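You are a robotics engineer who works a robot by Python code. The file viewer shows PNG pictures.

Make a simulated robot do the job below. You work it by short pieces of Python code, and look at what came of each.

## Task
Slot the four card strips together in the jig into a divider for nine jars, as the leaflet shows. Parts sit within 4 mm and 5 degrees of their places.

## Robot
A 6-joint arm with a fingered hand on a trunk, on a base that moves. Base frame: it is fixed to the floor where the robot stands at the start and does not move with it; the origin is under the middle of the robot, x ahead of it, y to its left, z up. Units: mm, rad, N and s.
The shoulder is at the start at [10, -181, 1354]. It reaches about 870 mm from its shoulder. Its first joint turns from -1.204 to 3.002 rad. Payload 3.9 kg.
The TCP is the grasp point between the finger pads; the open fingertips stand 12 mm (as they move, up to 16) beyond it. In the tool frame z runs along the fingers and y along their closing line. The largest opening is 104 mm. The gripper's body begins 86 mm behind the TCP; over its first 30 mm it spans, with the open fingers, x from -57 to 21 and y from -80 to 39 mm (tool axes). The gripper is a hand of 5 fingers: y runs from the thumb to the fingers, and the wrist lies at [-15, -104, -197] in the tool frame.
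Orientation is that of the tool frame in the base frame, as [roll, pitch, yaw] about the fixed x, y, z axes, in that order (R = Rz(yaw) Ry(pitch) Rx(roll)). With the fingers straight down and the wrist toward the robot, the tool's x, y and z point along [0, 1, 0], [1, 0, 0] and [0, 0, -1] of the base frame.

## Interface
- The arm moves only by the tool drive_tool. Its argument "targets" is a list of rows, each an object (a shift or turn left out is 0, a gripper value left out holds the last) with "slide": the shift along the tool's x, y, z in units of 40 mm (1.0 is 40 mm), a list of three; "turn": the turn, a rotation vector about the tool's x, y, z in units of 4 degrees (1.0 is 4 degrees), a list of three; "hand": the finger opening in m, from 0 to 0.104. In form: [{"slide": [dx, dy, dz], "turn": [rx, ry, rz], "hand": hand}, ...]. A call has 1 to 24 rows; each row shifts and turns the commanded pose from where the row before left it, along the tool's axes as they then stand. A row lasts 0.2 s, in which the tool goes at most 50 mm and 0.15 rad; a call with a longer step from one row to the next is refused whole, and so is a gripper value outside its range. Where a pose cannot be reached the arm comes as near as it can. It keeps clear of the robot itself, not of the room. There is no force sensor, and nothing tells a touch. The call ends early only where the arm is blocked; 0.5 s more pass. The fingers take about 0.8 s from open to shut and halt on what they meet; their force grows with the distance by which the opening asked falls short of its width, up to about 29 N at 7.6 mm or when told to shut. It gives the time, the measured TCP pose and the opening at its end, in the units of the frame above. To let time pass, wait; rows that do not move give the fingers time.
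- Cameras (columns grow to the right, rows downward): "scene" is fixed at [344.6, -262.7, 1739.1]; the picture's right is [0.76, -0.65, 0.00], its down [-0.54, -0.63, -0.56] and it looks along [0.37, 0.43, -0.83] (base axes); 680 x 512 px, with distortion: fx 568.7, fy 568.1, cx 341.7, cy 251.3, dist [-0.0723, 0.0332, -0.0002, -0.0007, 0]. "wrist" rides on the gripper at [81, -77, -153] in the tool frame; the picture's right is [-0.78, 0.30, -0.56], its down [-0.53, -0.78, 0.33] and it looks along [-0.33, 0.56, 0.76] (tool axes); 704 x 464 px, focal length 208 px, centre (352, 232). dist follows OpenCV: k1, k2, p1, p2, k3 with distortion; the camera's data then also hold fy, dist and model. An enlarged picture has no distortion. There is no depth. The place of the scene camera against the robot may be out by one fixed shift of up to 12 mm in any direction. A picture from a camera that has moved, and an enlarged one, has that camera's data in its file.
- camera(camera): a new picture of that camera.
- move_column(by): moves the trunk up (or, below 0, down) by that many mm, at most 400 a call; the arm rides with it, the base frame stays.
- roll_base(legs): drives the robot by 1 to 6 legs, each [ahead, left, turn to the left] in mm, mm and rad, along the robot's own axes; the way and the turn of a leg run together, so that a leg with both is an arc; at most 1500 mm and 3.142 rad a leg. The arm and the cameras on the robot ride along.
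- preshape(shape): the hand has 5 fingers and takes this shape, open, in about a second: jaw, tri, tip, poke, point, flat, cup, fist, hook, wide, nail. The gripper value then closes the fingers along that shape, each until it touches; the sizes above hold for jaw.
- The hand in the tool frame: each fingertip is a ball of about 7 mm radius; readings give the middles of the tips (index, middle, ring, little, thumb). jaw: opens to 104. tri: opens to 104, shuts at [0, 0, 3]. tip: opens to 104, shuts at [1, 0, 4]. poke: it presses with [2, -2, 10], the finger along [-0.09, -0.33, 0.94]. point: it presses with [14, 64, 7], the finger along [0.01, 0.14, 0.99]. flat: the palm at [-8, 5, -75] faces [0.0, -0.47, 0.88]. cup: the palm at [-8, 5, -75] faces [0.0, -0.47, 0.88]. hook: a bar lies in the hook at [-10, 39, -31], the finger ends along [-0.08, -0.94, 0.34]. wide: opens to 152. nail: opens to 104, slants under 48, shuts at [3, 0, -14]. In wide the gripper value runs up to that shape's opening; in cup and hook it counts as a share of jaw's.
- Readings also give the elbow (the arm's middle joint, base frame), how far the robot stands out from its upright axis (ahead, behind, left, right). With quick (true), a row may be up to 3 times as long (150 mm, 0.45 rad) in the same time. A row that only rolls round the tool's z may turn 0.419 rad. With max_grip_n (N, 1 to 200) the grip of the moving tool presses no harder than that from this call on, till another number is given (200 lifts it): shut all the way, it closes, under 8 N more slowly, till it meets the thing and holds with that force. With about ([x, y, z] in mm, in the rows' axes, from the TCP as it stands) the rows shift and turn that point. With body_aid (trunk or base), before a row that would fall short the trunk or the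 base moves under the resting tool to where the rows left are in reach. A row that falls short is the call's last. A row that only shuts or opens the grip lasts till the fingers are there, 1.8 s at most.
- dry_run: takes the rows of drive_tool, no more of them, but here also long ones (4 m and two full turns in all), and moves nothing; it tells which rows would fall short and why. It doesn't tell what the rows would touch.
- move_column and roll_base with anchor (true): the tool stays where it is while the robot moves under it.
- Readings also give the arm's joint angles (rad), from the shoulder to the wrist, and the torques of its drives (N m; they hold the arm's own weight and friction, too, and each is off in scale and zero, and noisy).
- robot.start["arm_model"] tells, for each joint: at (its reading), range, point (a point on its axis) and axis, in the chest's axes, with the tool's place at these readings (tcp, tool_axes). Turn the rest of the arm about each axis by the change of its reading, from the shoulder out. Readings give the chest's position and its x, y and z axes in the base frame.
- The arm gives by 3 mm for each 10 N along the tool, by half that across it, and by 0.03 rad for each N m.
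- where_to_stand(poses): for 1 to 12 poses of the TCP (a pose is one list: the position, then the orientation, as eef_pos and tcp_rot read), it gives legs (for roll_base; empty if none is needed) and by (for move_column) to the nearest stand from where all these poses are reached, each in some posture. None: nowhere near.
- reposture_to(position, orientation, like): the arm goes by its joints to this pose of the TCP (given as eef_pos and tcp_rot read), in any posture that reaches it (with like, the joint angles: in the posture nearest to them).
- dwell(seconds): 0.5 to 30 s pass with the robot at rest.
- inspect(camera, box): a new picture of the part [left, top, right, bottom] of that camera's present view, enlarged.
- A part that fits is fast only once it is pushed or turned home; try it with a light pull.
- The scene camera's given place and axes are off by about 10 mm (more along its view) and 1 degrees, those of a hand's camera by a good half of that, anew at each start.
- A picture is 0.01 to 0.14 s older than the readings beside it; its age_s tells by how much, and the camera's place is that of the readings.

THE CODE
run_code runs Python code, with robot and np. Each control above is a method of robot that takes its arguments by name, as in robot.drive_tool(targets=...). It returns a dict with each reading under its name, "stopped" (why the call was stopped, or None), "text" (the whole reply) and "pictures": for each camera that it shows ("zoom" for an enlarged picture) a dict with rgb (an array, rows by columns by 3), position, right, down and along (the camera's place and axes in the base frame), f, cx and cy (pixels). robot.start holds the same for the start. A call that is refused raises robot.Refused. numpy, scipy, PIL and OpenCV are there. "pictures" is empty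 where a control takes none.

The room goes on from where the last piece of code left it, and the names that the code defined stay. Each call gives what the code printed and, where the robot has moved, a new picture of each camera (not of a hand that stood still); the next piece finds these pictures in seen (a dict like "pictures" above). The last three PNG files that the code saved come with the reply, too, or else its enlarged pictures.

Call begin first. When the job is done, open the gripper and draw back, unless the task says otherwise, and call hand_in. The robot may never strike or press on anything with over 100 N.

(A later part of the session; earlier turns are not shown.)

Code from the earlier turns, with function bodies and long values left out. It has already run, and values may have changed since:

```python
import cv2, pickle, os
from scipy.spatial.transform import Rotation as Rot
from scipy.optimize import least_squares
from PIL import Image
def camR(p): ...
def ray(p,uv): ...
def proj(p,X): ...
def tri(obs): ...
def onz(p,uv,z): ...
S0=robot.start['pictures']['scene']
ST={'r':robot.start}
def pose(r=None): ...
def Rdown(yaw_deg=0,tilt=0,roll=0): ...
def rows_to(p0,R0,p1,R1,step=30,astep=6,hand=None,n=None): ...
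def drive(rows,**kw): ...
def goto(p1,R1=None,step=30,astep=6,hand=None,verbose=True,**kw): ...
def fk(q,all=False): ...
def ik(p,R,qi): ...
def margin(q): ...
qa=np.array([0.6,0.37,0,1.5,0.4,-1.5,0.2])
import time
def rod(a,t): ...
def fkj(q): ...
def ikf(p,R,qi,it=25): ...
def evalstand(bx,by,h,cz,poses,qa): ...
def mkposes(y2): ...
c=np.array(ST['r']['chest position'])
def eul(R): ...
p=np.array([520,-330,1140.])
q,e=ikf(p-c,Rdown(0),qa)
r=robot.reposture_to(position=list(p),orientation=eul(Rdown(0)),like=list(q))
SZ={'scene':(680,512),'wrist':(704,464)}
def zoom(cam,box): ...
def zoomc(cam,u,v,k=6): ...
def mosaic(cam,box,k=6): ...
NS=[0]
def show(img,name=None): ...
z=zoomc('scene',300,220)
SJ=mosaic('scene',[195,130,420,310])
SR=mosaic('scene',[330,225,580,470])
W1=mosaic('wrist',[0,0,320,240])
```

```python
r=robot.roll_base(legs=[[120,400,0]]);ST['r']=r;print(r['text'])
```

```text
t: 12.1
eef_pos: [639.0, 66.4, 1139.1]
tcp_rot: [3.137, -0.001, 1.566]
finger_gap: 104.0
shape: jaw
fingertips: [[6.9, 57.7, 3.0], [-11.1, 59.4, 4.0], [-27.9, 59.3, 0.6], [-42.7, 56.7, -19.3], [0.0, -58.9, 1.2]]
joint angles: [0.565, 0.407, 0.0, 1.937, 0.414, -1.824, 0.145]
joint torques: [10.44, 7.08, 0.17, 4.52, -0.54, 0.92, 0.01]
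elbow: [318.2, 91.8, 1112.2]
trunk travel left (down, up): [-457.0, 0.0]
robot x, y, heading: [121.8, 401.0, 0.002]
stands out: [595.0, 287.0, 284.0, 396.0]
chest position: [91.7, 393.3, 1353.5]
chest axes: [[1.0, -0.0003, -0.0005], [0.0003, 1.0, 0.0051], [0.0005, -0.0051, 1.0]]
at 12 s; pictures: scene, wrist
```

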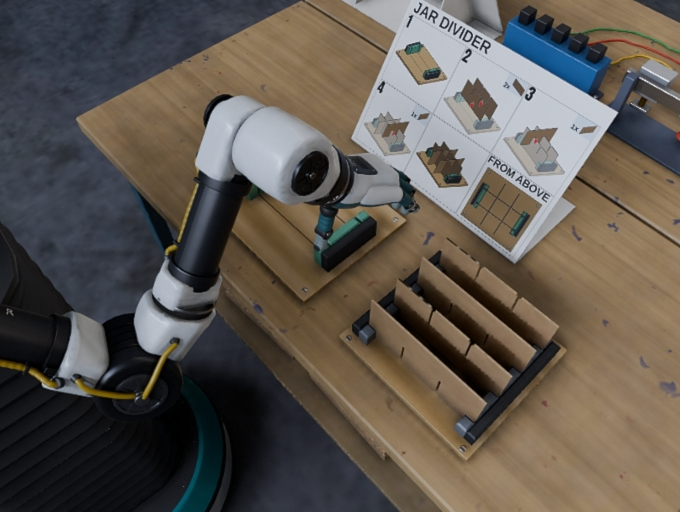

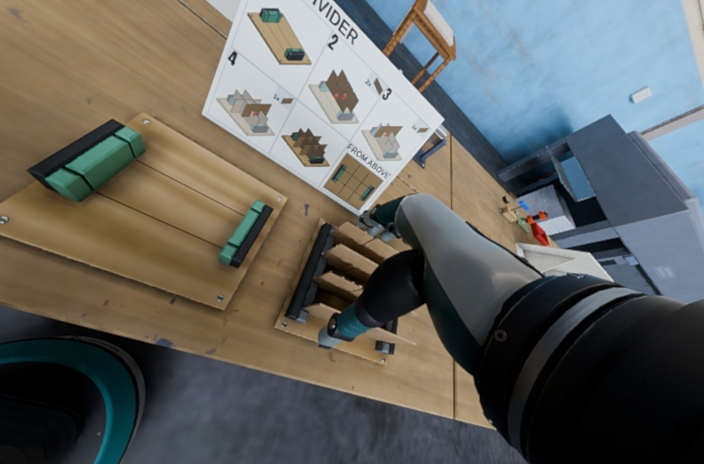

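```python
W2=mosaic('wrist',[0,105,430,385]);print(W2['rgb'].shape)
w=seen['wrist']
print(tri([(W1,(519,839)),(w,(283,325))]),tri([(W1,(1470,1326)),(w,(382,360))]),tri([(W1,(728,186)),(w,(281,200))]))
print(tri([(SR,(118,682)),(w,(283,325))]),tri([(SR,(810,1357)),(w,(382,360))]),tri([(SJ,(1199,538)),(w,(281,200))]))
show(cv2.resize(W2['rgb'],None,fx=2/3,fy=2/3,interpolation=cv2.INTER_AREA),'W2')
```

```text
(1680, 2580, 3)
(array([605.51,  26.48, 879.74]), array([2.17, 2.17])) (array([ 619.36, -213.07,  882.67]), array([2.19, 2.19])) (array([823.22, 151.33, 882.48]), array([0.28, 0.28]))
(array([606.1 ,  34.22, 911.87]), array([6.3, 6.3])) (array([ 621.73, -204.75,  893.86]), array([6.12, 6.12])) (array([818.06, 152.19, 913.35]), array([12.62, 12.62]))
at 12 s; pictures: v004_W2.png
```

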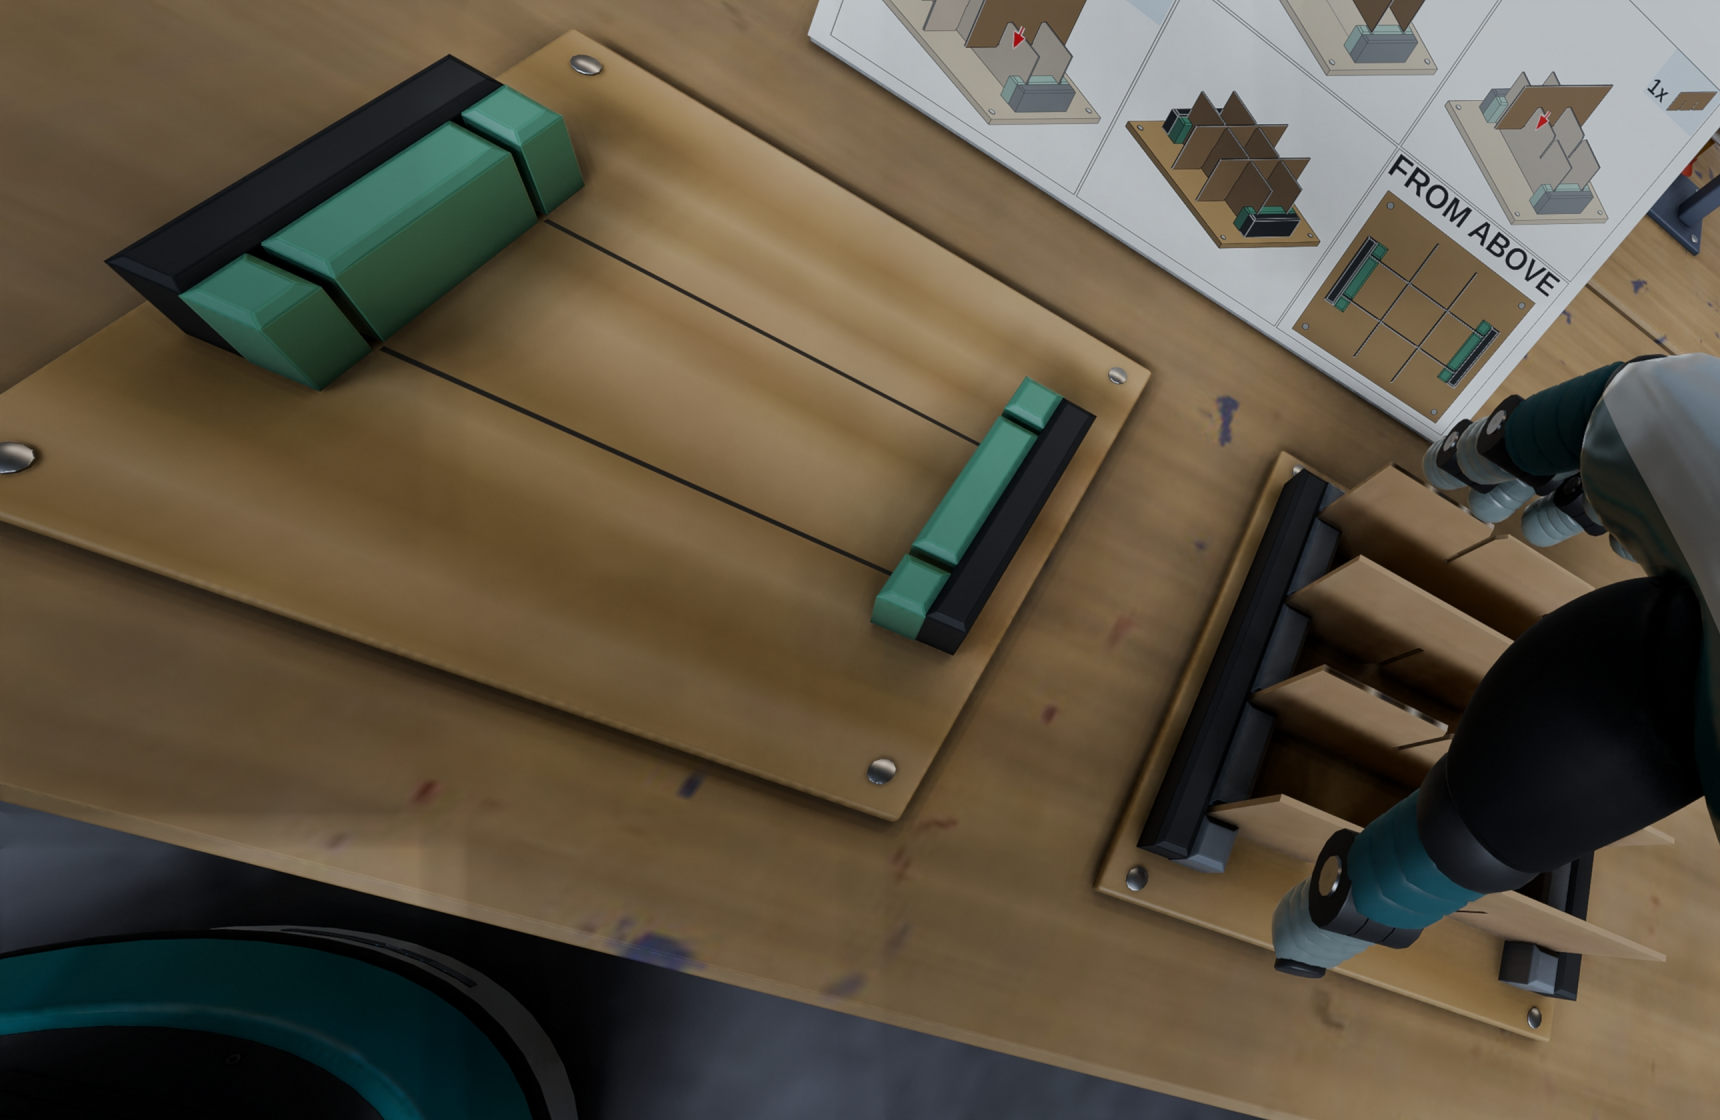

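```python
k=1.5
for n,a,b in [('Al',(545,458),(1281,796)),('Ar',(1550,1064),(1665,957)),('Bl',(765,362),(1325,666)),('Cl',(944,282),(1362,557)),('Dl',(1094,214),(1393,464))]:
    print(n,tri([(W1,a),(W2,np.array(b)*k)]))
for n,b in [('nl',(12,457)),('fl',(586,65)),('fr',(1117,375)),('nr',(881,771)),('l1',(382,348)),('l2',(545,221)),('l1r',(889,572)),('l2r',(978,444))]:
    print(n,onz(W2,np.array(b)*k,882))
print('edge',onz(W2,np.array((0,797))*k,872),onz(W2,np.array((1280,1119))*k,872))
print('leaflet',onz(W2,np.array((808,37))*k,872),onz(W2,np.array((1440,436))*k,872))
```

```text
Al (array([640.75,  16.13, 979.89]), array([0.74, 0.74]))
Ar (array([ 652.84, -198.63,  984.01]), array([0.16, 0.16]))
Bl (array([695.92,  19.27, 979.78]), array([0.11, 0.11]))
Cl (array([750.79,  22.42, 980.19]), array([0.17, 0.17]))
Dl (array([805.68,  25.62, 980.67]), array([0.08, 0.08]))
nl [588.49 390.09 882.  ]
fl [806.5  404.18 882.  ]
fr [823.43 156.02 882.  ]
nr [603.36 142.14 882.  ]
l1 [662.89 360.19 882.  ]
l2 [735.01 364.6  882.  ]
l1r [674.51 185.15 882.  ]
l2r [747.11 188.99 882.  ]
edge [512.93 328.66 872.  ] [538.84 -87.06 872.  ]
leaflet [898.74 372.59 872.  ] [936.24 -41.78 872.  ]
at 12 s; pictures: none, as the robot has not moved
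```

```python
def mkposes(y2):
    return [([812,-82,960],Rdown(3.4)),([703,309,960],Rdown(y2+3.4)),([669,271,1080],Rdown(3.4)),([703,309,1080],Rdown(y2+3.4)),([707,237,1080],Rdown(y2+3.4)),([647,-91,1085],Rdown(3.4)),([812,-82,1085],Rdown(3.4)),([669,271,960],Rdown(3.4)),([707,237,960],Rdown(y2+3.4))]
t=time.time()
for y2 in (90,-90):
    res=[]
    for bx in (60,100,140,180,210):
      for by in (150,200,250,300,350,400,450,500):
        for h in (-0.3,0,0.2,0.4,0.6,0.9):
          for cz in (1353,1290):
            m,qs=evalstand(bx,by,h,cz,mkposes(y2),qa);res.append((round(float(m),2),bx,by,h,cz))
    res.sort(reverse=True);print(y2,res[:10],time.time()-t)
    print(np.array(evalstand(*res[0][1:],mkposes(y2),qa)[1]))
```

```text
90 [(0.06, 100, 300, 0.2, 1353), (0.05, 60, 150, 0.4, 1290), (-0.0, 180, 400, 0, 1353), (-0.0, 140, 200, 0, 1353), (-0.01, 210, 500, 0.2, 1290), (-0.01, 210, 450, 0.2, 1353), (-0.01, 210, 350, 0.2, 1353), (-0.01, 210, 300, 0.4, 1353), (-0.01, 210, 300, 0, 1290), (-0.01, 180, 250, 0, 1290)] 7.546102046966553
[[ 0.94  0.48  0.    0.55  0.47 -0.93 -0.33]
 [ 0.86 -0.03  0.    0.9   0.62 -1.64 -1.32]
 [ 0.55 -0.33  0.    1.72 -0.41 -1.62  0.06]
 [ 0.94 -0.03  0.    1.16  0.66 -1.9  -1.12]
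 [ 0.92  0.12  0.    1.19  0.79 -1.95 -1.16]
 [-0.01  1.24  0.    1.88  0.96 -1.07  0.5 ]
 [ 0.95  0.54  0.    0.92  0.45 -1.28 -0.19]
 [ 0.37 -0.28  0.    1.56 -0.37 -1.3   0.14]
 [ 0.84  0.11  0.    0.94  0.72 -1.7  -1.38]]
-90 [(-0.0, 100, 350, 0.6, 1353), (-0.01, 210, 400, 0.4, 1353), (-0.01, 210, 250, 0.4, 1353), (-0.01, 180, 450, 0.4, 1353), (-0.01, 140, 300, 0.2, 1353), (-0.01, 100, 400, 0.4, 1290), (-0.01, 60, 300, 0.6, 1290), (-0.02, 210, 500, 0.2, 1290), (-0.02, 180, 350, 0.2, 1290), (-0.02, 180, 200, 0.4, 1353)] 12.188473463058472
[[ 0.    1.18  0.    0.99  1.24 -0.72 -0.01]
 [ 0.59  0.09  0.    1.15 -0.54 -2.01  1.88]]
at 12 s; pictures: none, as the robot has not moved
```

```python
def search(poses,bxs=(60,100,140,180),bys=range(-100,601,50),hs=(-0.6,-0.3,0,0.3,0.6,0.9),czs=(1353,1290),top=6):
    res=[]
    for bx in bxs:
      for by in bys:
        for h in hs:
          for cz in czs:
            m,qs=evalstand(bx,by,h,cz,poses,qa);res.append((round(float(m),2),bx,by,h,cz))
    res.sort(reverse=True);print(res[:top])
    print(np.array(evalstand(*res[0][1:],poses,qa)[1]))
Y=3.4
PA=[([812,-82,960],Rdown(Y)),([669,271,1080],Rdown(Y)),([702,-88,1085],Rdown(Y)),([812,-82,1085],Rdown(Y)),([669,271,960],Rdown(Y)),([741,275,960],Rdown(Y))]
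search(PA,bys=range(200,601,50))
for y2 in (90,-90):
    PB=[([703,309,1080],Rdown(y2+Y)),([707,237,1080],Rdown(y2+Y)),([703,309,960],Rdown(y2+Y)),([707,237,960],Rdown(y2+Y))]
    search(PB,bys=range(-100,901,100),czs=(1353,))
PB=[([703,309,1080],Rdown(90+Y)),([707,237,1080],Rdown(90+Y)),([703,309,960],Rdown(90+Y)),([707,237,960],Rdown(90+Y)),([757,-85,960],Rdown(Y)),([647,-91,1085],Rdown(Y))]
search(PB,bys=range(0,501,50),czs=(1353,))
```

```text
[(0.2, 100, 300, 0.3, 1353), (0.17, 100, 300, 0.3, 1290), (0.14, 60, 250, 0.3, 1290), (0.06, 100, 250, 0.3, 1353), (0.06, 100, 250, 0.3, 1290), (0.04, 60, 200, 0.3, 1353)]
[[ 0.73  0.62  0.    0.8   0.57 -0.99 -0.21]
 [ 0.52 -0.2   0.    1.81 -0.34 -1.68  0.13]
 [ 0.03  1.24  0.    1.73  0.99 -1.06  0.45]
 [ 0.79  0.7   0.    1.07  0.57 -1.3  -0.09]
 [ 0.33 -0.17  0.    1.65 -0.31 -1.35  0.21]
 [ 0.53 -0.09  0.    1.34 -0.25 -1.25  0.27]]
[(0.6, 100, 500, 0.6, 1353), (0.5, 60, 200, 0.9, 1353), (0.44, 100, 400, 0.6, 1353), (0.36, 180, 300, 0.6, 1353), (0.35, 140, -100, 0.9, 1353), (0.35, 60, 100, 0.9, 1353)]
[[ 0.08  1.37  0.    1.55  1.94 -1.33 -1.1 ]
 [-0.11  1.56  0.    1.35  2.22 -1.29 -1.39]
 [ 0.12  1.06  0.    1.38  1.65 -1.37 -1.24]
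 [ 0.11  1.15  0.    1.19  1.78 -1.41 -1.44]]
[(0.38, 180, 900, 0.3, 1353), (0.2, 180, 800, 0, 1353), (0.2, 100, 600, 0, 1353), (0.19, 180, 700, -0.3, 1353), (0.19, 60, 700, 0.3, 1353), (0.18, 140, 700, 0, 1353)]
[[-0.46  1.67  0.    1.49  1.04 -1.3   1.97]
 [ 0.32  1.14  0.    1.06  0.42 -1.5   1.35]
 [ 0.15  0.93  0.    1.16  0.28 -1.45  1.56]
 [ 0.41  0.92  0.    0.73  0.2  -1.22  1.33]]
[(0.18, 100, 150, 0.3, 1353), (0.12, 100, 200, 0.3, 1353), (0.08, 140, 150, 0.3, 1353), (0.08, 140, 100, 0.3, 1353), (0.07, 140, 0, 0.6, 1353), (0.04, 60, 250, 0.3, 1353)]
[[ 1.04 -0.19  0.    0.94  0.5  -1.7  -1.04]
 [ 0.95 -0.06  0.    1.13  0.6  -1.82 -1.05]
 [ 1.01 -0.17  0.    0.6   0.52 -1.39 -1.23]
 [ 0.88 -0.06  0.    0.88  0.58 -1.56 -1.24]
 [ 0.42  0.42  0.    1.42  0.29 -1.22  0.18]
 [ 0.15  0.8   0.    2.12  0.56 -1.54  0.58]]
at 12 s; pictures: none, as the robot has not moved
```

```python
def chest(r=None):
    r=r or ST['r'];return np.array(r['chest position']),np.array(r['chest axes']).T
def pathcheck(way,n=8,pr=True):
    c,Rc=chest();p0,R0=pose();q=np.array(ST['r']['joint angles']);mm=9
    for p1,R1 in way:
        p1=np.array(p1,float);rv=Rot.from_matrix(R0.T@R1).as_rotvec();m=9
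        for t in np.linspace(0,1,n+1)[1:]:
            q,e=ikf(Rc.T@(p0+(p1-p0)*t-c),Rc.T@R0@Rot.from_rotvec(rv*t).as_matrix(),q)
            m=min(m,margin(q) if e<1 else -9)
        if pr:print(p1,'margin %.2f'%m,q)
        mm=min(mm,m);p0,R0=p1,R1
    return mm
pathcheck([([700,200,1070],Rdown(0)),([700,200,1040],Rdown(50)),([700,130,1060],Rdown(-35)),([700,0,1060],Rdown(0))])
```

```text
[ 700.  200. 1070.] margin 0.20 [ 0.6  -0.09  0.    1.65 -0.09 -1.61 -0.01]
[ 700.  200. 1040.] margin 0.31 [ 0.68  0.13  0.    1.47  0.61 -1.7  -0.71]
[ 700.  130. 1060.] margin 0.35 [ 0.62 -0.05  0.    1.52 -0.41 -1.58  0.51]
[ 700.    0. 1060.] margin 0.41 [ 0.6   0.46  0.    1.5   0.46 -1.46 -0.03]
at 12 s; pictures: none, as the robot has not moved
```

```python
def wbox(pts,m=15):
    w=robot.camera(camera='wrist')['pictures']['wrist'];u=proj(w,pts)
    return [max(0,u[:,0].min()-m),max(0,u[:,1].min()-m),min(704,u[:,0].max()+m),min(464,u[:,1].max()+m)]
JP=np.array([[588,390,882],[806,404,882],[823,156,882],[603,142,882],[645,395,925],[750,400,925]])
RP=np.array([[605,26,882],[619,-213,882],[640,16,980],[652,-198,980],[805,25,980],[818,-190,980],[835,40,882]])
goto([700,200,1070],Rdown(0));W3=mosaic('wrist',wbox(np.r_[JP,RP]));
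goto([700,200,1040],Rdown(50));W4=mosaic('wrist',wbox(np.r_[JP,RP]));
goto([700,130,1060],Rdown(-35));W5=mosaic('wrist',wbox(np.r_[JP,RP]));
goto([700,0,1060],Rdown(0));W6=mosaic('wrist',wbox(np.r_[JP,RP]));
for w in (W3,W4,W5,W6):print(w['rgb'].shape, w['tcp'][1].T@(w['position']-w['tcp'][0]))
def small(p,k): return cv2.resize(p['rgb'] if isinstance(p,dict) else p,None,fx=k,fy=k,interpolation=cv2.INTER_AREA)
show(small(W4,1/3));show(small(W5,1/3));show(small(W6,1/3))
```

```text
at [ 700.4  203.2 1068.4] err [ 0.4  3.2 -1.6] rot err deg [-0.12 -0.26 -0.22] gap 104.0
at [ 700.3  199.4 1041.5] err [ 0.3 -0.6  1.5] rot err deg [-0.18  0.37  0.49] gap 104.0
at [ 699.2  130.4 1059. ] err [-0.8  0.4 -1. ] rot err deg [ 0.3  -0.17 -0.23] gap 104.0
at [ 700.3   -1.7 1060.7] err [ 0.3 -1.7  0.7] rot err deg [-0.34  0.09  0.13] gap 104.0
(1678, 2789, 3) [  80.    -75.7  -153.21]
(1960, 2113, 3) [  79.14  -76.91 -151.86]
(1631, 2881, 3) [  81.23  -76.88 -151.87]
(2379, 2659, 3) [  80.36  -76.66 -150.86]
at 22 s; pictures: scene, wrist, v005_.png, v006_.png, v007_.png
```

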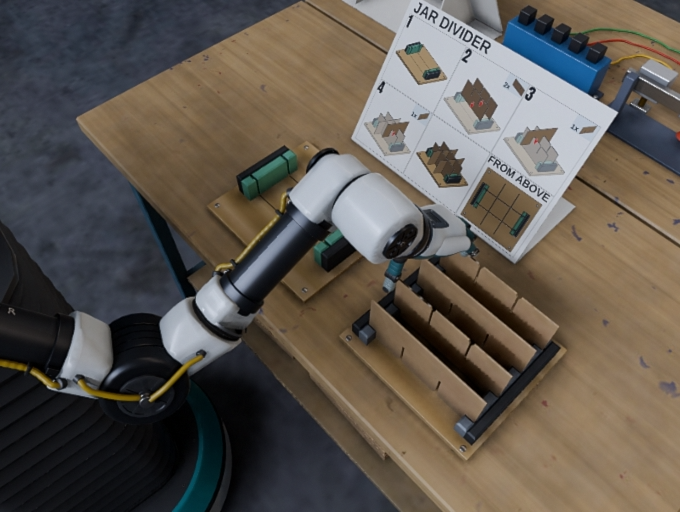

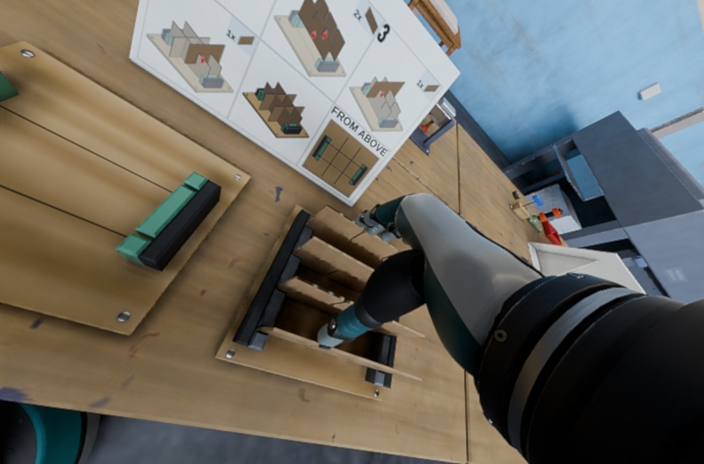

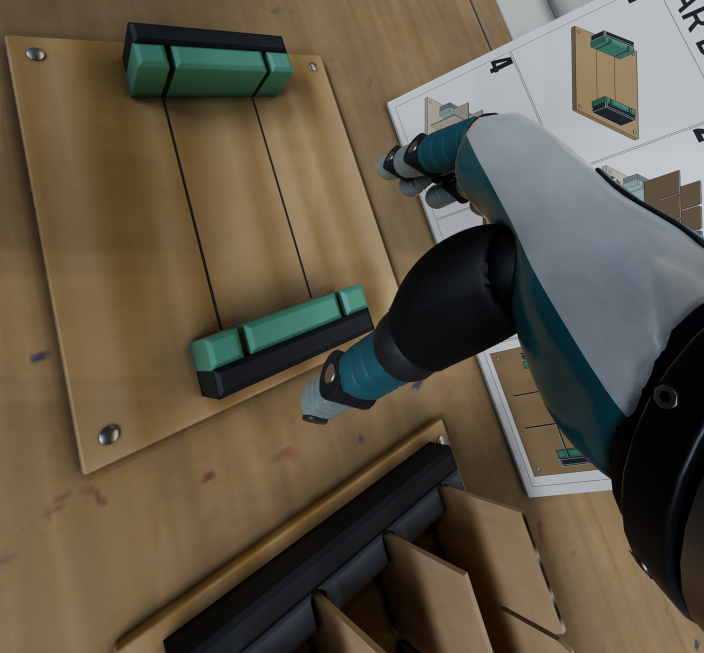

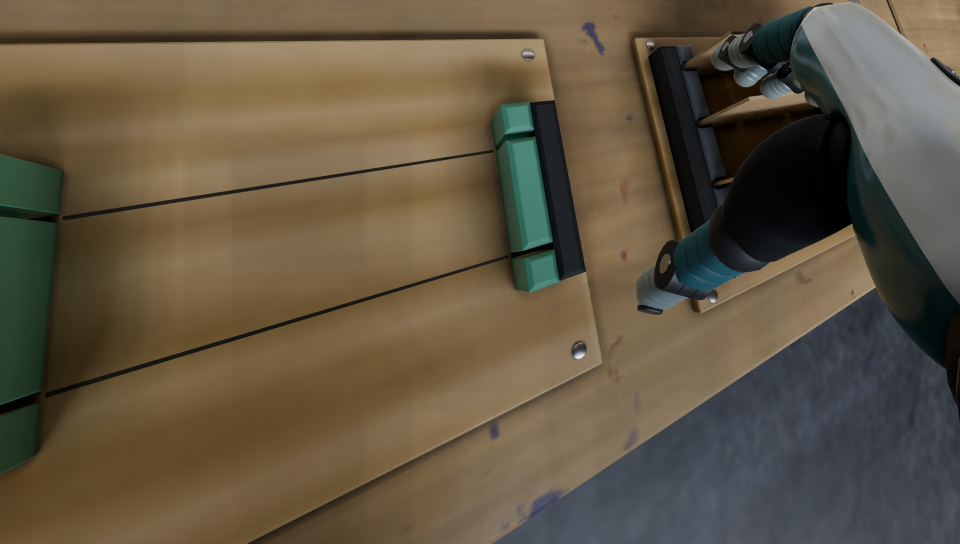

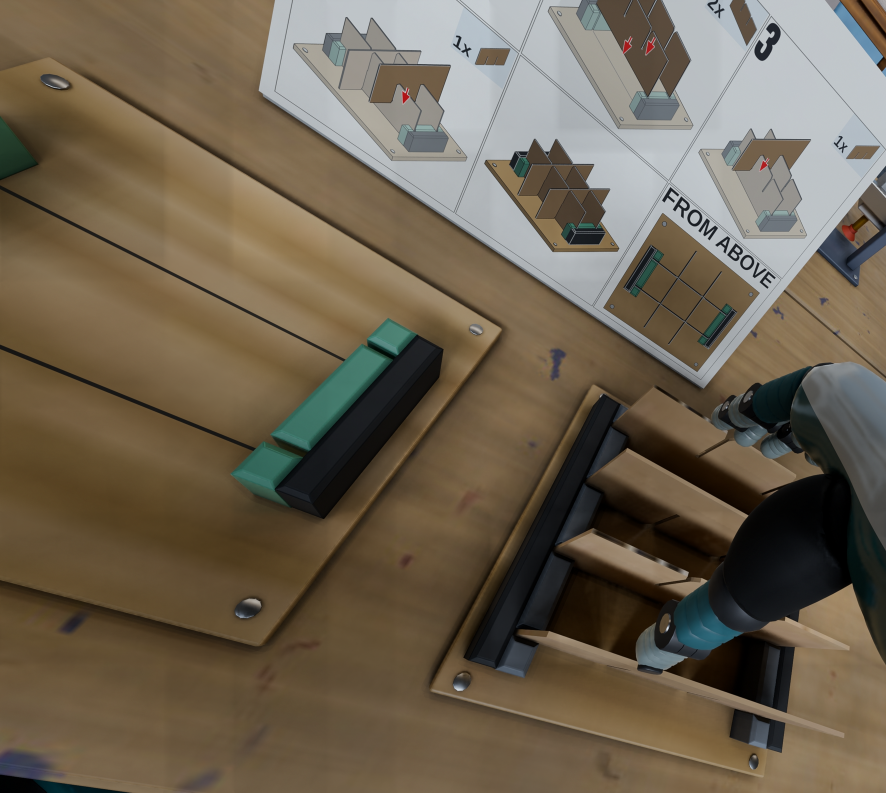

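```python
def crop(p,u,h=60):
    M=np.array([[1,0,h-u[0]],[0,1,h-u[1]]],float)
    return cv2.warpAffine(p['rgb'],M,(2*h,2*h),flags=cv2.INTER_LINEAR)
def inimg(p,u,m=5): return m<u[0]<p['rgb'].shape[1]-m and m<u[1]<p['rgb'].shape[0]-m
def findscrew(p,u,h=70):
    u=np.round(u);c=crop(p,u,h).astype(np.float32);c=cv2.GaussianBlur(c,(0,0),1.0)
    s=(c[...,0]-c[...,2])/(c[...,0]+c[...,2]+30)
    bg=np.median(s);m=(s<bg*0.6).astype(np.uint8)
    m=cv2.morphologyEx(m,cv2.MORPH_CLOSE,np.ones((7,7),np.uint8))
    cs,_=cv2.findContours(m,cv2.RETR_EXTERNAL,cv2.CHAIN_APPROX_NONE)
    cs=[k for k in cs if cv2.contourArea(k)>80]
    if not cs:return None,None
    k=min(cs,key=lambda k:np.linalg.norm(k.reshape(-1,2).mean(0)-h))
    hull=cv2.convexHull(k);M=cv2.moments(hull);cc=np.array([M['m10'],M['m01']])/M['m00']
    v=crop(p,u,h);cv2.drawContours(v,[hull],0,(0,255,0),1);cv2.circle(v,tuple(np.round(cc).astype(int)),1,(255,0,0),-1)
    return u+cc-h,v
P3={'jnl':[588.5,390,882],'jfl':[806.5,404.2,882],'jfr':[823.4,156,882],'jnr':[603.4,142.1,882],'rnl':[605.5,26.5,882],'rnr':[619.4,-213,882]}
VW={'W1':W1,'W2':W2,'W3':W3,'W4':W4,'W5':W5,'W6':W6,'SJ':SJ,'SR':SR}
man={('SJ','jnl'):(137,452),('SJ','jfl'):(667,106),('SJ','jfr'):(1199,538),('SJ','jnr'):(658,958),('SR','rnl'):(118,682),('SR','rnr'):(810,1357)}
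OB={};rowsI=[]
for vn,p in VW.items():
    row=[]
    for n,X in P3.items():
        u=man.get((vn,n)) if vn[0]=='S' else proj(p,X)
        v=np.zeros((140,140,3),np.uint8)
        if u is not None and inimg(p,u):
            c_,vv=findscrew(p,np.array(u,float))
            if c_ is not None:OB[vn,n]=c_;v=vv
        cv2.putText(v,vn+n,(2,12),0,0.45,(255,255,0),1);row.append(v)
    rowsI.append(np.hstack(row))
show(np.vstack(rowsI))
```

```text
at 22 s; pictures: v008_.png
```

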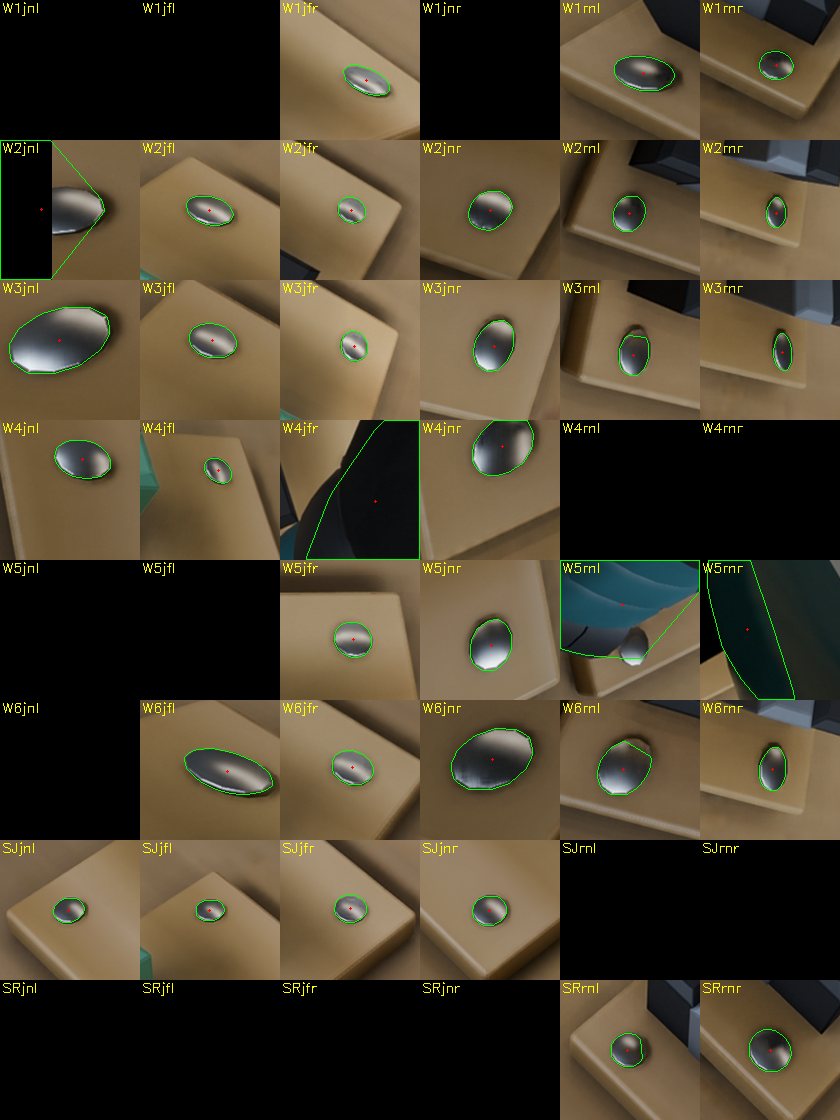

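```python
for k_ in [('W2','jnl'),('W4','jfr'),('W5','rnl'),('W5','rnr')]:OB.pop(k_,None)
OB['W4','jnr']=findscrew(W4,OB['W4','jnr'])[0]
OB['W3','rnl']+=np.array([0.5,-3]);OB['W6','rnl']+=np.array([1,-1.5]);OB['SR','rnl']+=np.array([1.5,0])
def add(vn,k,d):
    for n,u in d.items():OB[vn,n]=(np.array(u,float)+0.5)*k-0.5
add('W2',1.5,dict(bRbn=(954,654),bRtf=(1096,416),bLtn=(106,261),bLtf=(450,55),gLbn=(321,390),gLbf=(584,185),l1=(382,348),l2=(545,221),Al=(1281,796),Ar=(1665,957),Bl=(1325,666),Cl=(1362,557),Dl=(1393,464)))
add('SJ',1,dict(bRbn=(797,854),bRtn=(794,771),bRtf=(1088,550),bRbf=(1082,633),bLtn=(248,277),bLtf=(537,94),gLbn=(334,428),gLbf=(616,239),l1=(390,394),l2=(567,276)))
add('W1',1,dict(bRbn=(148,396),bRtn=(24,211),bRtf=(521,80),bRbf=(581,243),Al=(549,456),Ar=(1553,1063),Bl=(769,360),Cl=(947,280),Dl=(1096,213)))
add('SR',1,dict(Al=(260,450),Ar=(952,1081),Bl=(415,320),Cl=(563,196),Dl=(705,79)))
def adj(p,d):
    # d: 6-vector in camera axes (shift mm, rot rad)
    R=camR(p);R2=R@Rot.from_rotvec(d[3:]).as_matrix();o=dict(p)
    o.update(position=p['position']+R@d[:3],right=R2[:,0],down=R2[:,1],along=R2[:,2]);return o
def pj(p,X):
    c=(np.asarray(X)-p['position'])@camR(p)
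    return c[...,:2]/c[...,2:]*p['f']+np.array([p['cx'],p['cy']])
def BA():
    global DW,DS,DV,P3
    names=sorted({n for v,n in OB});wv=[v for v in VW if v[0]=='W']
    X0=[P3[n] if n in P3 else tri([(VW[v],u) for (v,m),u in OB.items() if m==n])[0] for n in names]
    def unp(x): return x[:6],x[6:12],dict(zip(wv,x[12:12+6*len(wv)].reshape(-1,6))),dict(zip(names,x[12+6*len(wv):].reshape(-1,3)))
    sg=np.array([1,1,1,.002,.002,.002])
    def f(x,ret=False):
        dw,ds,dv,P=unp(x)
        C={v:adj(p,ds) if v[0]=='S' else adj(p,dw+dv[v]) for v,p in VW.items()}
        e={k:pj(C[k[0]],P[k[1]])-u for k,u in OB.items()}
        if ret:return e
        return np.r_[np.ravel(list(e.values()))/1.2,dw/np.array([5,5,5,.01,.01,.01]),ds/np.array([12,12,15,.02,.02,.02]),np.ravel([d/sg for d in dv.values()])]
    s=least_squares(f,np.r_[np.zeros(12+6*len(wv)),np.ravel(X0)],loss='soft_l1',x_scale='jac')
    DW,DS,DV,P3=unp(s.x);e=f(s.x,True)
    cov=np.linalg.inv(s.jac.T@s.jac);sd=np.sqrt(np.diag(cov))
    print('rms',np.sqrt(np.mean(np.square(list(e.values())))),[(k,v) for k,v in e.items() if np.linalg.norm(v)>2.5])
    kk=np.array([1,1,1,57.3,57.3,57.3])
    print('DW',DW*kk,sd[:6]*kk);print('DS',DS*kk,sd[6:12]*kk)
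    for v in DV:print(v,DV[v]*kk)
    for n in names:print(n,P3[n],end='; ')
BA()
```

```text
rms 0.318674557211571 []
DW [-1.07  0.53 -5.64  0.22 -0.46  0.01] [3.68 2.62 5.42 0.26 0.22 0.16]
DS [ 1.01 18.98 18.11 -0.13 -0.73 -1.13] [4.   4.66 5.84 0.19 0.23 0.24]
W1 [-0.04  0.14 -0.33  0.01 -0.01  0.01]
W2 [ 0.16 -0.99  0.56 -0.02  0.01  0.08]
W3 [-1.16  0.08 -0.16 -0.04 -0.    0.04]
W4 [ 0.15  0.34 -0.02 -0.    0.01 -0.04]
W5 [ 0.18  0.14  0.2   0.    0.01 -0.05]
W6 [ 0.29  0.04 -0.36  0.06 -0.03 -0.02]
Al [637.12  22.59 984.71]; Ar [ 650.89 -192.73  985.18]; Bl [691.98  25.97 984.75]; Cl [746.49  29.28 985.32]; Dl [800.94  32.48 985.81]; bLtf [752.34 410.36 925.14]; bLtn [636.61 402.91 925.34]; bRbf [768.22 157.87 884.93]; bRbn [653.   150.57 884.35]; bRtf [768.34 158.28 926.09]; bRtn [654.17 152.41 924.61]; gLbf [755.02 375.62 884.07]; gLbn [638.69 368.6  882.67]; jfl [803.79 412.22 885.42]; jfr [820.27 162.5  885.45]; jnl [583.94 398.09 885.34]; jnr [600.19 148.15 885.25]; l1 [659.96 368.19 883.66]; l2 [732.58 372.54 884.3 ]; rnl [601.62  32.74 885.3 ]; rnr [ 617.12 -206.99  885.58];
at 22 s; pictures: none, as the robot has not moved
```

```python
def hand(h,n=1,**kw):
    r=drive([{'hand':h}]*n,**kw);return r
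def dwell(s=0.6):
    ST['r']=robot.dwell(seconds=s);return ST['r']
goto([720,-40,1080],Rdown(0))
ims=[]
for sh in ('jaw','tri'):
    ST['r']=robot.preshape(shape=sh)
    for h in (0.04,0.025,0.012,0.003):
        r=hand(h);print(sh,h,r['finger_gap'],r['fingertips'])
        if h==0.025:
            u=proj(adj(S0,DS),pose()[0]+[-20,0,30]);a=zoomc('scene',u[0],u[1],4)['rgb'];b=zoomc('wrist',370,260,4)['rgb']
            ims.append(np.hstack([a[:464],b]))
    hand(0.04)
show(np.vstack(ims))
```

```text
at [ 719.6  -39.3 1082.3] err [-0.4  0.7  2.3] rot err deg [0.17 0.02 0.01] gap 104.0
jaw 0.04 40.4 [[6.0, 26.9, 3.8], [-11.5, 27.0, 3.9], [-27.8, 28.2, -0.1], [-42.5, 29.7, -12.6], [-0.1, -28.2, 3.0]]
jaw 0.025 23.2 [[6.2, 18.7, 3.9], [-10.4, 20.2, 3.9], [-27.1, 19.6, 0.1], [-42.9, 21.7, -11.8], [-0.6, -19.8, 2.7]]
jaw 0.012 12.1 [[6.6, 12.7, 4.1], [-11.0, 13.3, 3.7], [-27.0, 13.4, 0.4], [-43.2, 16.3, -11.8], [-0.6, -12.4, 2.9]]
jaw 0.003 5.0 [[6.0, 6.9, 3.1], [-11.5, 6.9, 2.6], [-27.0, 9.2, 0.2], [-43.0, 11.3, -11.4], [0.2, -1.3, -0.3]]
tri 0.04 39.5 [[7.6, 27.5, 4.4], [-9.5, 27.0, 4.2], [-25.1, -6.7, -54.3], [-36.6, -8.2, -62.1], [0.5, -26.8, 2.9]]
tri 0.025 24.4 [[7.6, 19.1, 3.5], [-9.3, 20.2, 3.3], [-25.1, -6.7, -54.3], [-37.9, -8.5, -61.3], [-0.1, -20.0, 2.7]]
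tri 0.012 12.5 [[8.7, 12.0, 3.2], [-9.3, 12.2, 3.3], [-25.4, -7.1, -56.1], [-35.6, -8.0, -61.1], [0.6, -11.0, 1.8]]
tri 0.003 1.3 [[7.7, 8.0, 3.9], [-8.6, 8.3, 4.4], [-25.9, -6.9, -54.5], [-36.8, -8.0, -62.1], [0.2, -8.8, 2.9]]
at 37 s; pictures: scene, wrist, v009_.png
```

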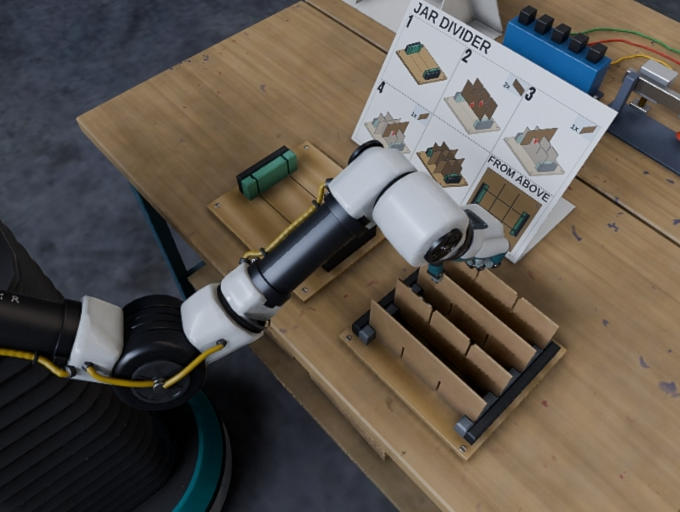

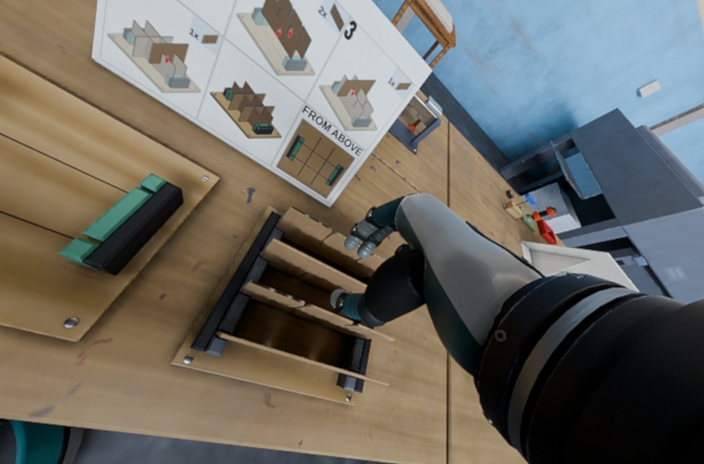

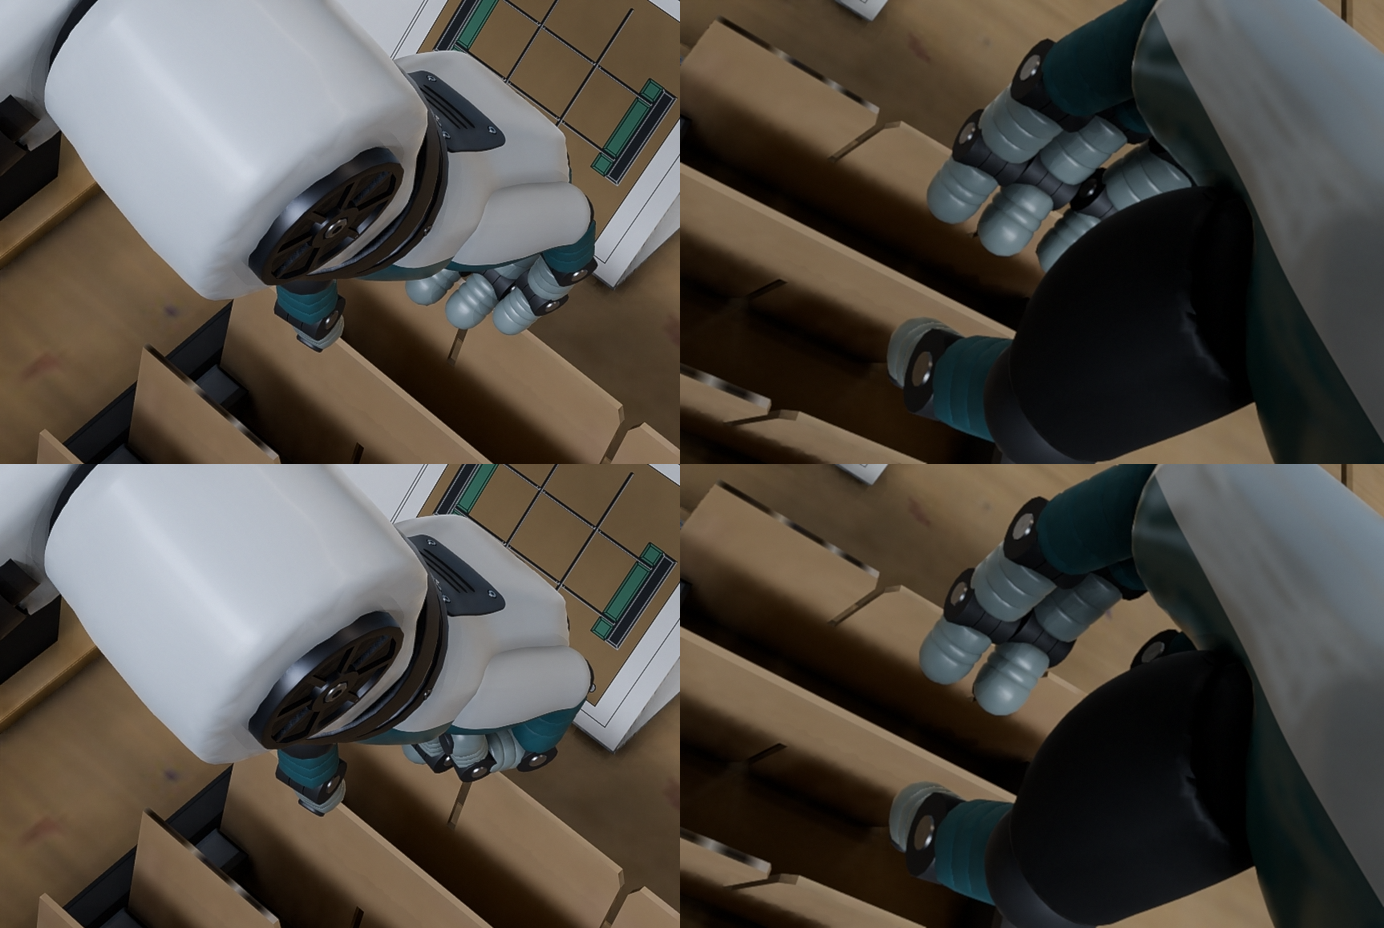

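```python
hand(0.022);r=dwell();print(r['fingertips'])
z=zoomc('wrist',370,260,4);zs=zoomc('scene',470,265,6)
def totool(p,tcp=None):
    P,R=tcp or p.get('tcp') or pose();o=dict(p)
    o.update(position=R.T@(p['position']-P),right=R.T@p['right'],down=R.T@p['down'],along=R.T@p['along']);return o
def onplane(p,uv,X0,n):
    v=ray(p,uv);n=np.array(n,float);return p['position']+v*((np.array(X0)-p['position'])@n)/(v@n)
zt=totool(adj(z,DW));print(zt['position'],camR(zt).T)
def mark(p,pts,col=(255,0,0),img=None,r=3):
    img=p['rgb'].copy() if img is None else img
    for u in pj(p,np.array(pts,float).reshape(-1,3)):cv2.circle(img,(int(round(u[0])),int(round(u[1]))),r,col,1,cv2.LINE_AA)
    return img
tips=np.array(r['fingertips'])
show(mark(zt,tips));show(mark(totool(adj(zs,DS)),tips))
print(onplane(zt,(279,135),[16,0,0],[1,0,0]),onplane(zt,(344,62),[16,0,0],[1,0,0]),onplane(zt,(244,369),[9,0,0],[1,0,0]))
pathcheck([([700,100,1080],Rdown(0,-25,0)),([700,100,1080],Rdown(0,0,25)),([700,100,1080],Rdown(0,0,-25)),([700,100,1080],Rdown(0,15,0))])
```

```text
[[8.2, 17.4, 4.3], [-8.5, 18.0, 3.8], [-25.9, -6.9, -54.5], [-36.2, -8.0, -61.6], [-0.2, -18.8, 3.0]]
[  81.74  -81.67 -155.24] [[-0.78  0.3  -0.55]
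 [-0.54 -0.77  0.34]
 [-0.33  0.56  0.76]]
[16.   25.07 -4.02] [ 16.    38.16 -23.56] [  9.   -31.31 -12.8 ]
[ 700.  100. 1080.] margin 0.60 [ 0.31  0.27  0.    1.89  0.22 -1.1   0.09]
[ 700.  100. 1080.] margin 0.53 [ 0.58  0.46  0.    1.59  0.8  -1.48  0.25]
[ 700.  100. 1080.] margin 0.37 [ 0.6  -0.03  0.    1.58 -0.37 -1.49 -0.25]
[ 700.  100. 1080.] margin 0.22 [ 0.81  0.17  0.    1.36  0.16 -1.79 -0.04]
at 39 s; pictures: scene, wrist, v010_.png, v011_.png
```

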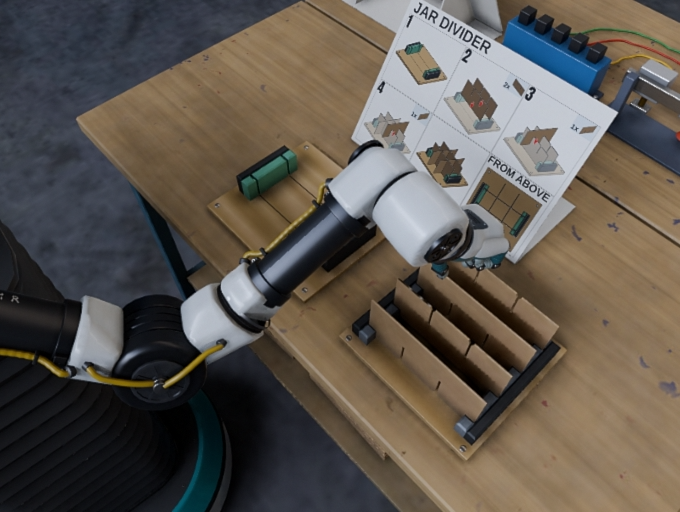

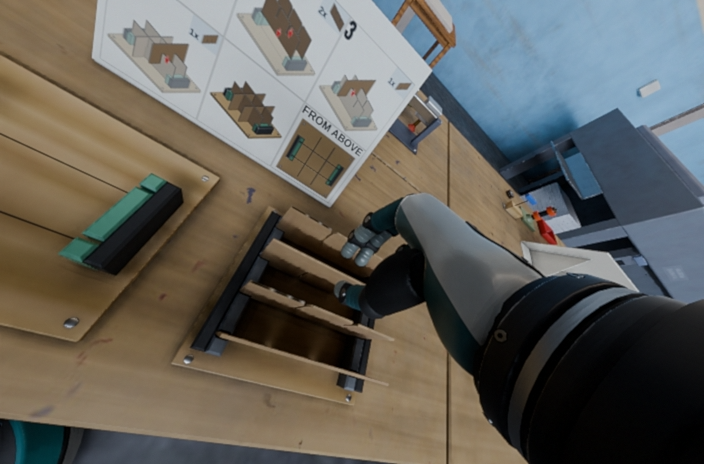

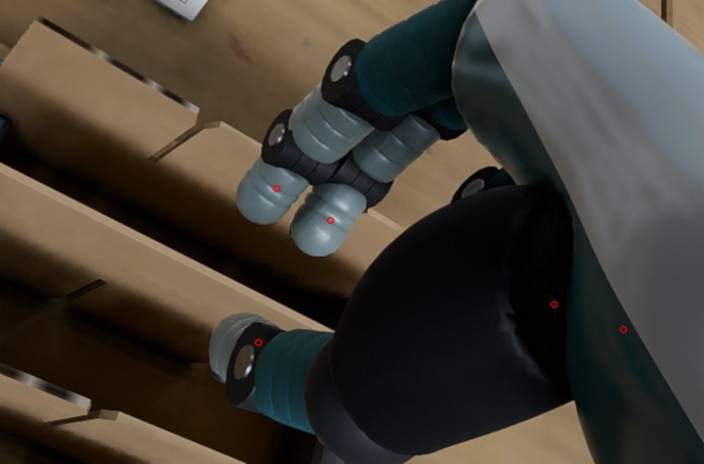

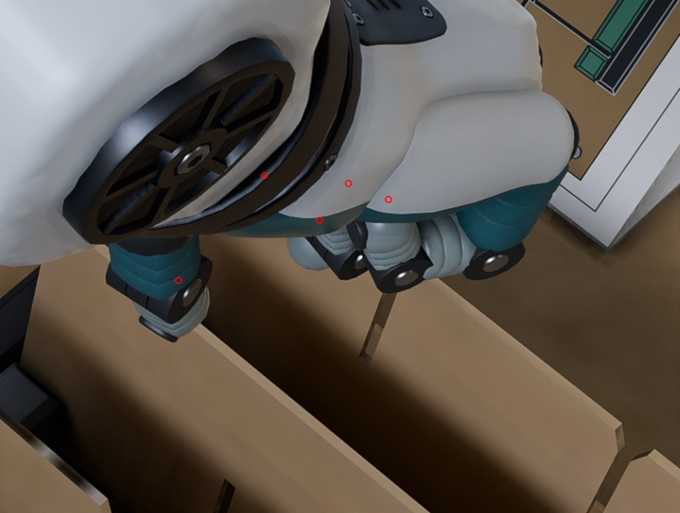

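```python
ZT=z;ZT['tcp']=pose();TIPS=tips.copy()
def screws(vn):
    row=[]
    for n in ['jnl','jfl','jfr','jnr','rnl','rnr']:
        p=VW[vn];u=pj(adj(p,DW),P3[n]);v=np.zeros((140,140,3),np.uint8)
        if inimg(p,u,40):
            c_,vv=findscrew(p,u)
            if c_ is not None:
                c_,vv=findscrew(p,c_)
                if c_ is not None:OB[vn,n]=c_;v=vv
        cv2.putText(v,vn+n,(2,12),0,0.45,(255,255,0),1);row.append(v)
    return np.hstack(row)
I=[]
for i,(p,R) in enumerate([([690,100,1080],Rdown(0,-28,0)),([700,130,1090],Rdown(0,0,28)),([700,60,1090],Rdown(0,0,-25)),([720,80,1090],Rdown(0,15,0))]):
    if pathcheck([(p,R)],pr=False)<0.08: print('skip',i);continue
    goto(p,R);dwell();vn='W%d'%(7+i);VW[vn]=mosaic('wrist',wbox(np.r_[JP,RP]));I.append(screws(vn))
goto([720,0,1090],Rdown(0))
show(np.vstack(I))
```

```text
at [ 690.2  104.  1078.9] err [ 0.2  4.  -1.1] rot err deg [-0.23 -0.05 -0.16] gap 20.2
at [ 699.4  125.7 1090.1] err [-0.6 -4.3  0.1] rot err deg [-0.04 -0.18 -0.08] gap 20.2
at [ 699.    61.7 1088.1] err [-1.   1.7 -1.9] rot err deg [0.31 0.14 0.29] gap 20.2
at [ 720.9   79.1 1090.2] err [ 0.9 -0.9  0.2] rot err deg [-0.29  0.04  0.24] gap 20.2
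at [ 717.1   -0.5 1089.5] err [-2.9 -0.5 -0.5] rot err deg [0.17 0.09 0.13] gap 20.2
at 49 s; pictures: scene, wrist, v012_.png
```

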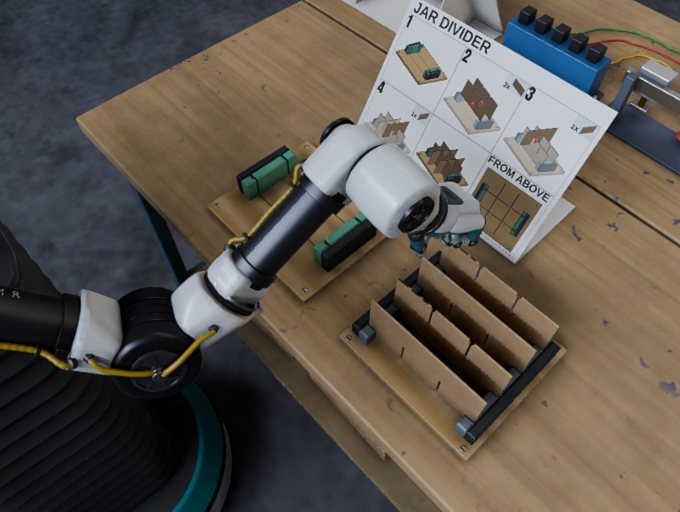

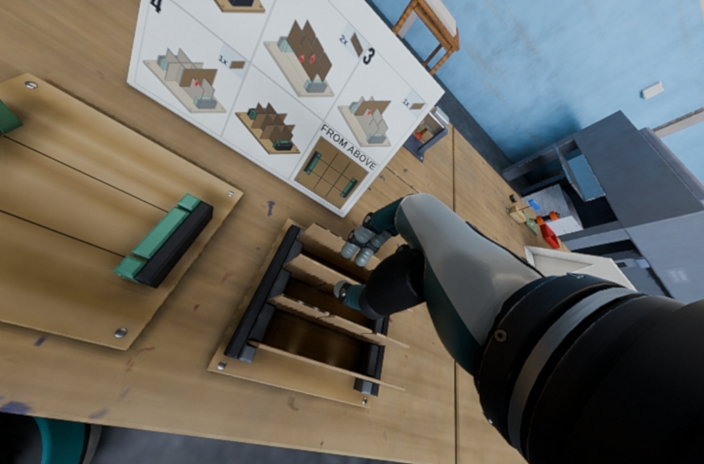

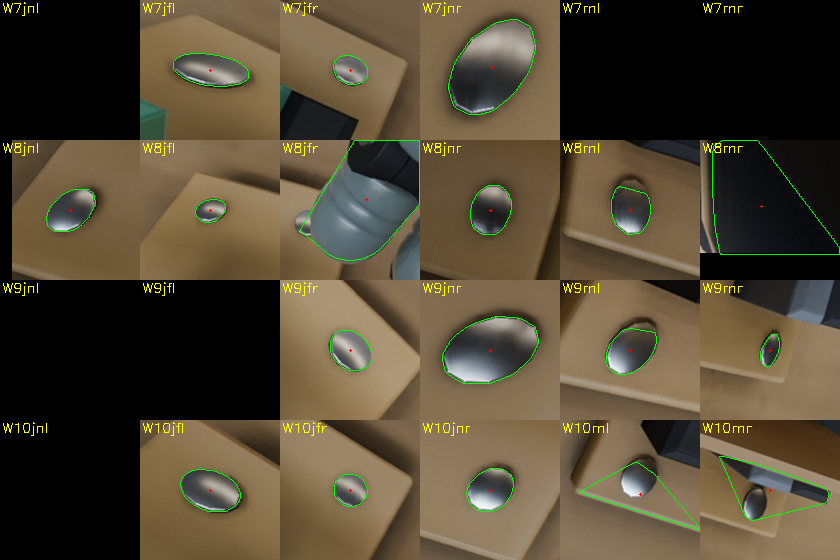

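```python
for k_ in [('W8','jfr'),('W8','rnr')]:OB.pop(k_,None)
OB['W8','rnl']+=np.array([1,-3.5]);OB['W9','rnl']+=np.array([1,-3])
OB['W10','rnl']+=np.array([0,-17]);OB['W10','rnr']+=np.array([-15,13])
BA();print()
zt=totool(adj(ZT,DW));print(zt['position'],pj(zt,TIPS[[0,1,4]]))
zst=totool(adj(zs,DS),ZT['tcp']);print(pj(zst,TIPS[[0,1,4]]))
```

```text
rms 0.32881434397671194 []
DW [  2.85  -1.76 -10.48   0.16  -0.47   0.02] [1.33 1.29 1.45 0.15 0.14 0.13]
DS [ 1.71 14.8  12.63 -0.16 -0.77 -1.09] [2.81 2.58 2.42 0.14 0.16 0.16]
W1 [-0.07  0.1  -0.38  0.03 -0.03 -0.01]
W2 [ 0.07 -1.09  0.56 -0.01 -0.01  0.07]
W3 [-1.23  0.12 -0.16 -0.02 -0.03  0.02]
W4 [-0.04  0.24 -0.25  0.01 -0.01 -0.05]
W5 [ 0.09  0.12  0.16  0.01 -0.01 -0.07]
W6 [ 0.17  0.   -0.35  0.07 -0.06 -0.04]
W7 [-0.09 -0.05 -0.62 -0.02  0.01  0.04]
W8 [ 0.15 -0.12  2.05  0.03  0.03 -0.01]
W9 [ 0.05 -0.03  0.31 -0.03  0.01  0.02]
W10 [ 0.67  0.31 -0.44 -0.07  0.09  0.02]
Al [637.08  22.54 991.16]; Ar [ 650.83 -192.82  991.61]; Bl [691.95  25.91 991.16]; Cl [746.46  29.22 991.67]; Dl [800.92  32.41 992.11]; bLtf [752.24 410.33 931.56]; bLtn [636.51 402.86 931.93]; bRbf [768.11 157.85 891.24]; bRbn [652.87 150.54 890.78]; bRtf [768.26 158.24 932.42]; bRtn [654.1  152.41 931.02]; gLbf [754.88 375.59 890.48]; gLbn [638.54 368.57 889.22]; jfl [803.67 412.21 891.76]; jfr [820.11 162.45 891.73]; jnl [583.78 398.02 891.99]; jnr [599.99 148.12 892.02]; l1 [659.82 368.16 890.19]; l2 [732.44 372.51 890.74]; rnl [601.48  32.68 891.79]; rnr [ 616.97 -207.07  892.  ]; 
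[  81.56  -81.43 -161.87] [[260.19 195.09]
 [313.73 226.1 ]
 [241.96 345.19]]
[[258.55 190.55]
 [313.45 235.26]
 [172.98 295.63]]
at 49 s; pictures: none, as the robot has not moved
```

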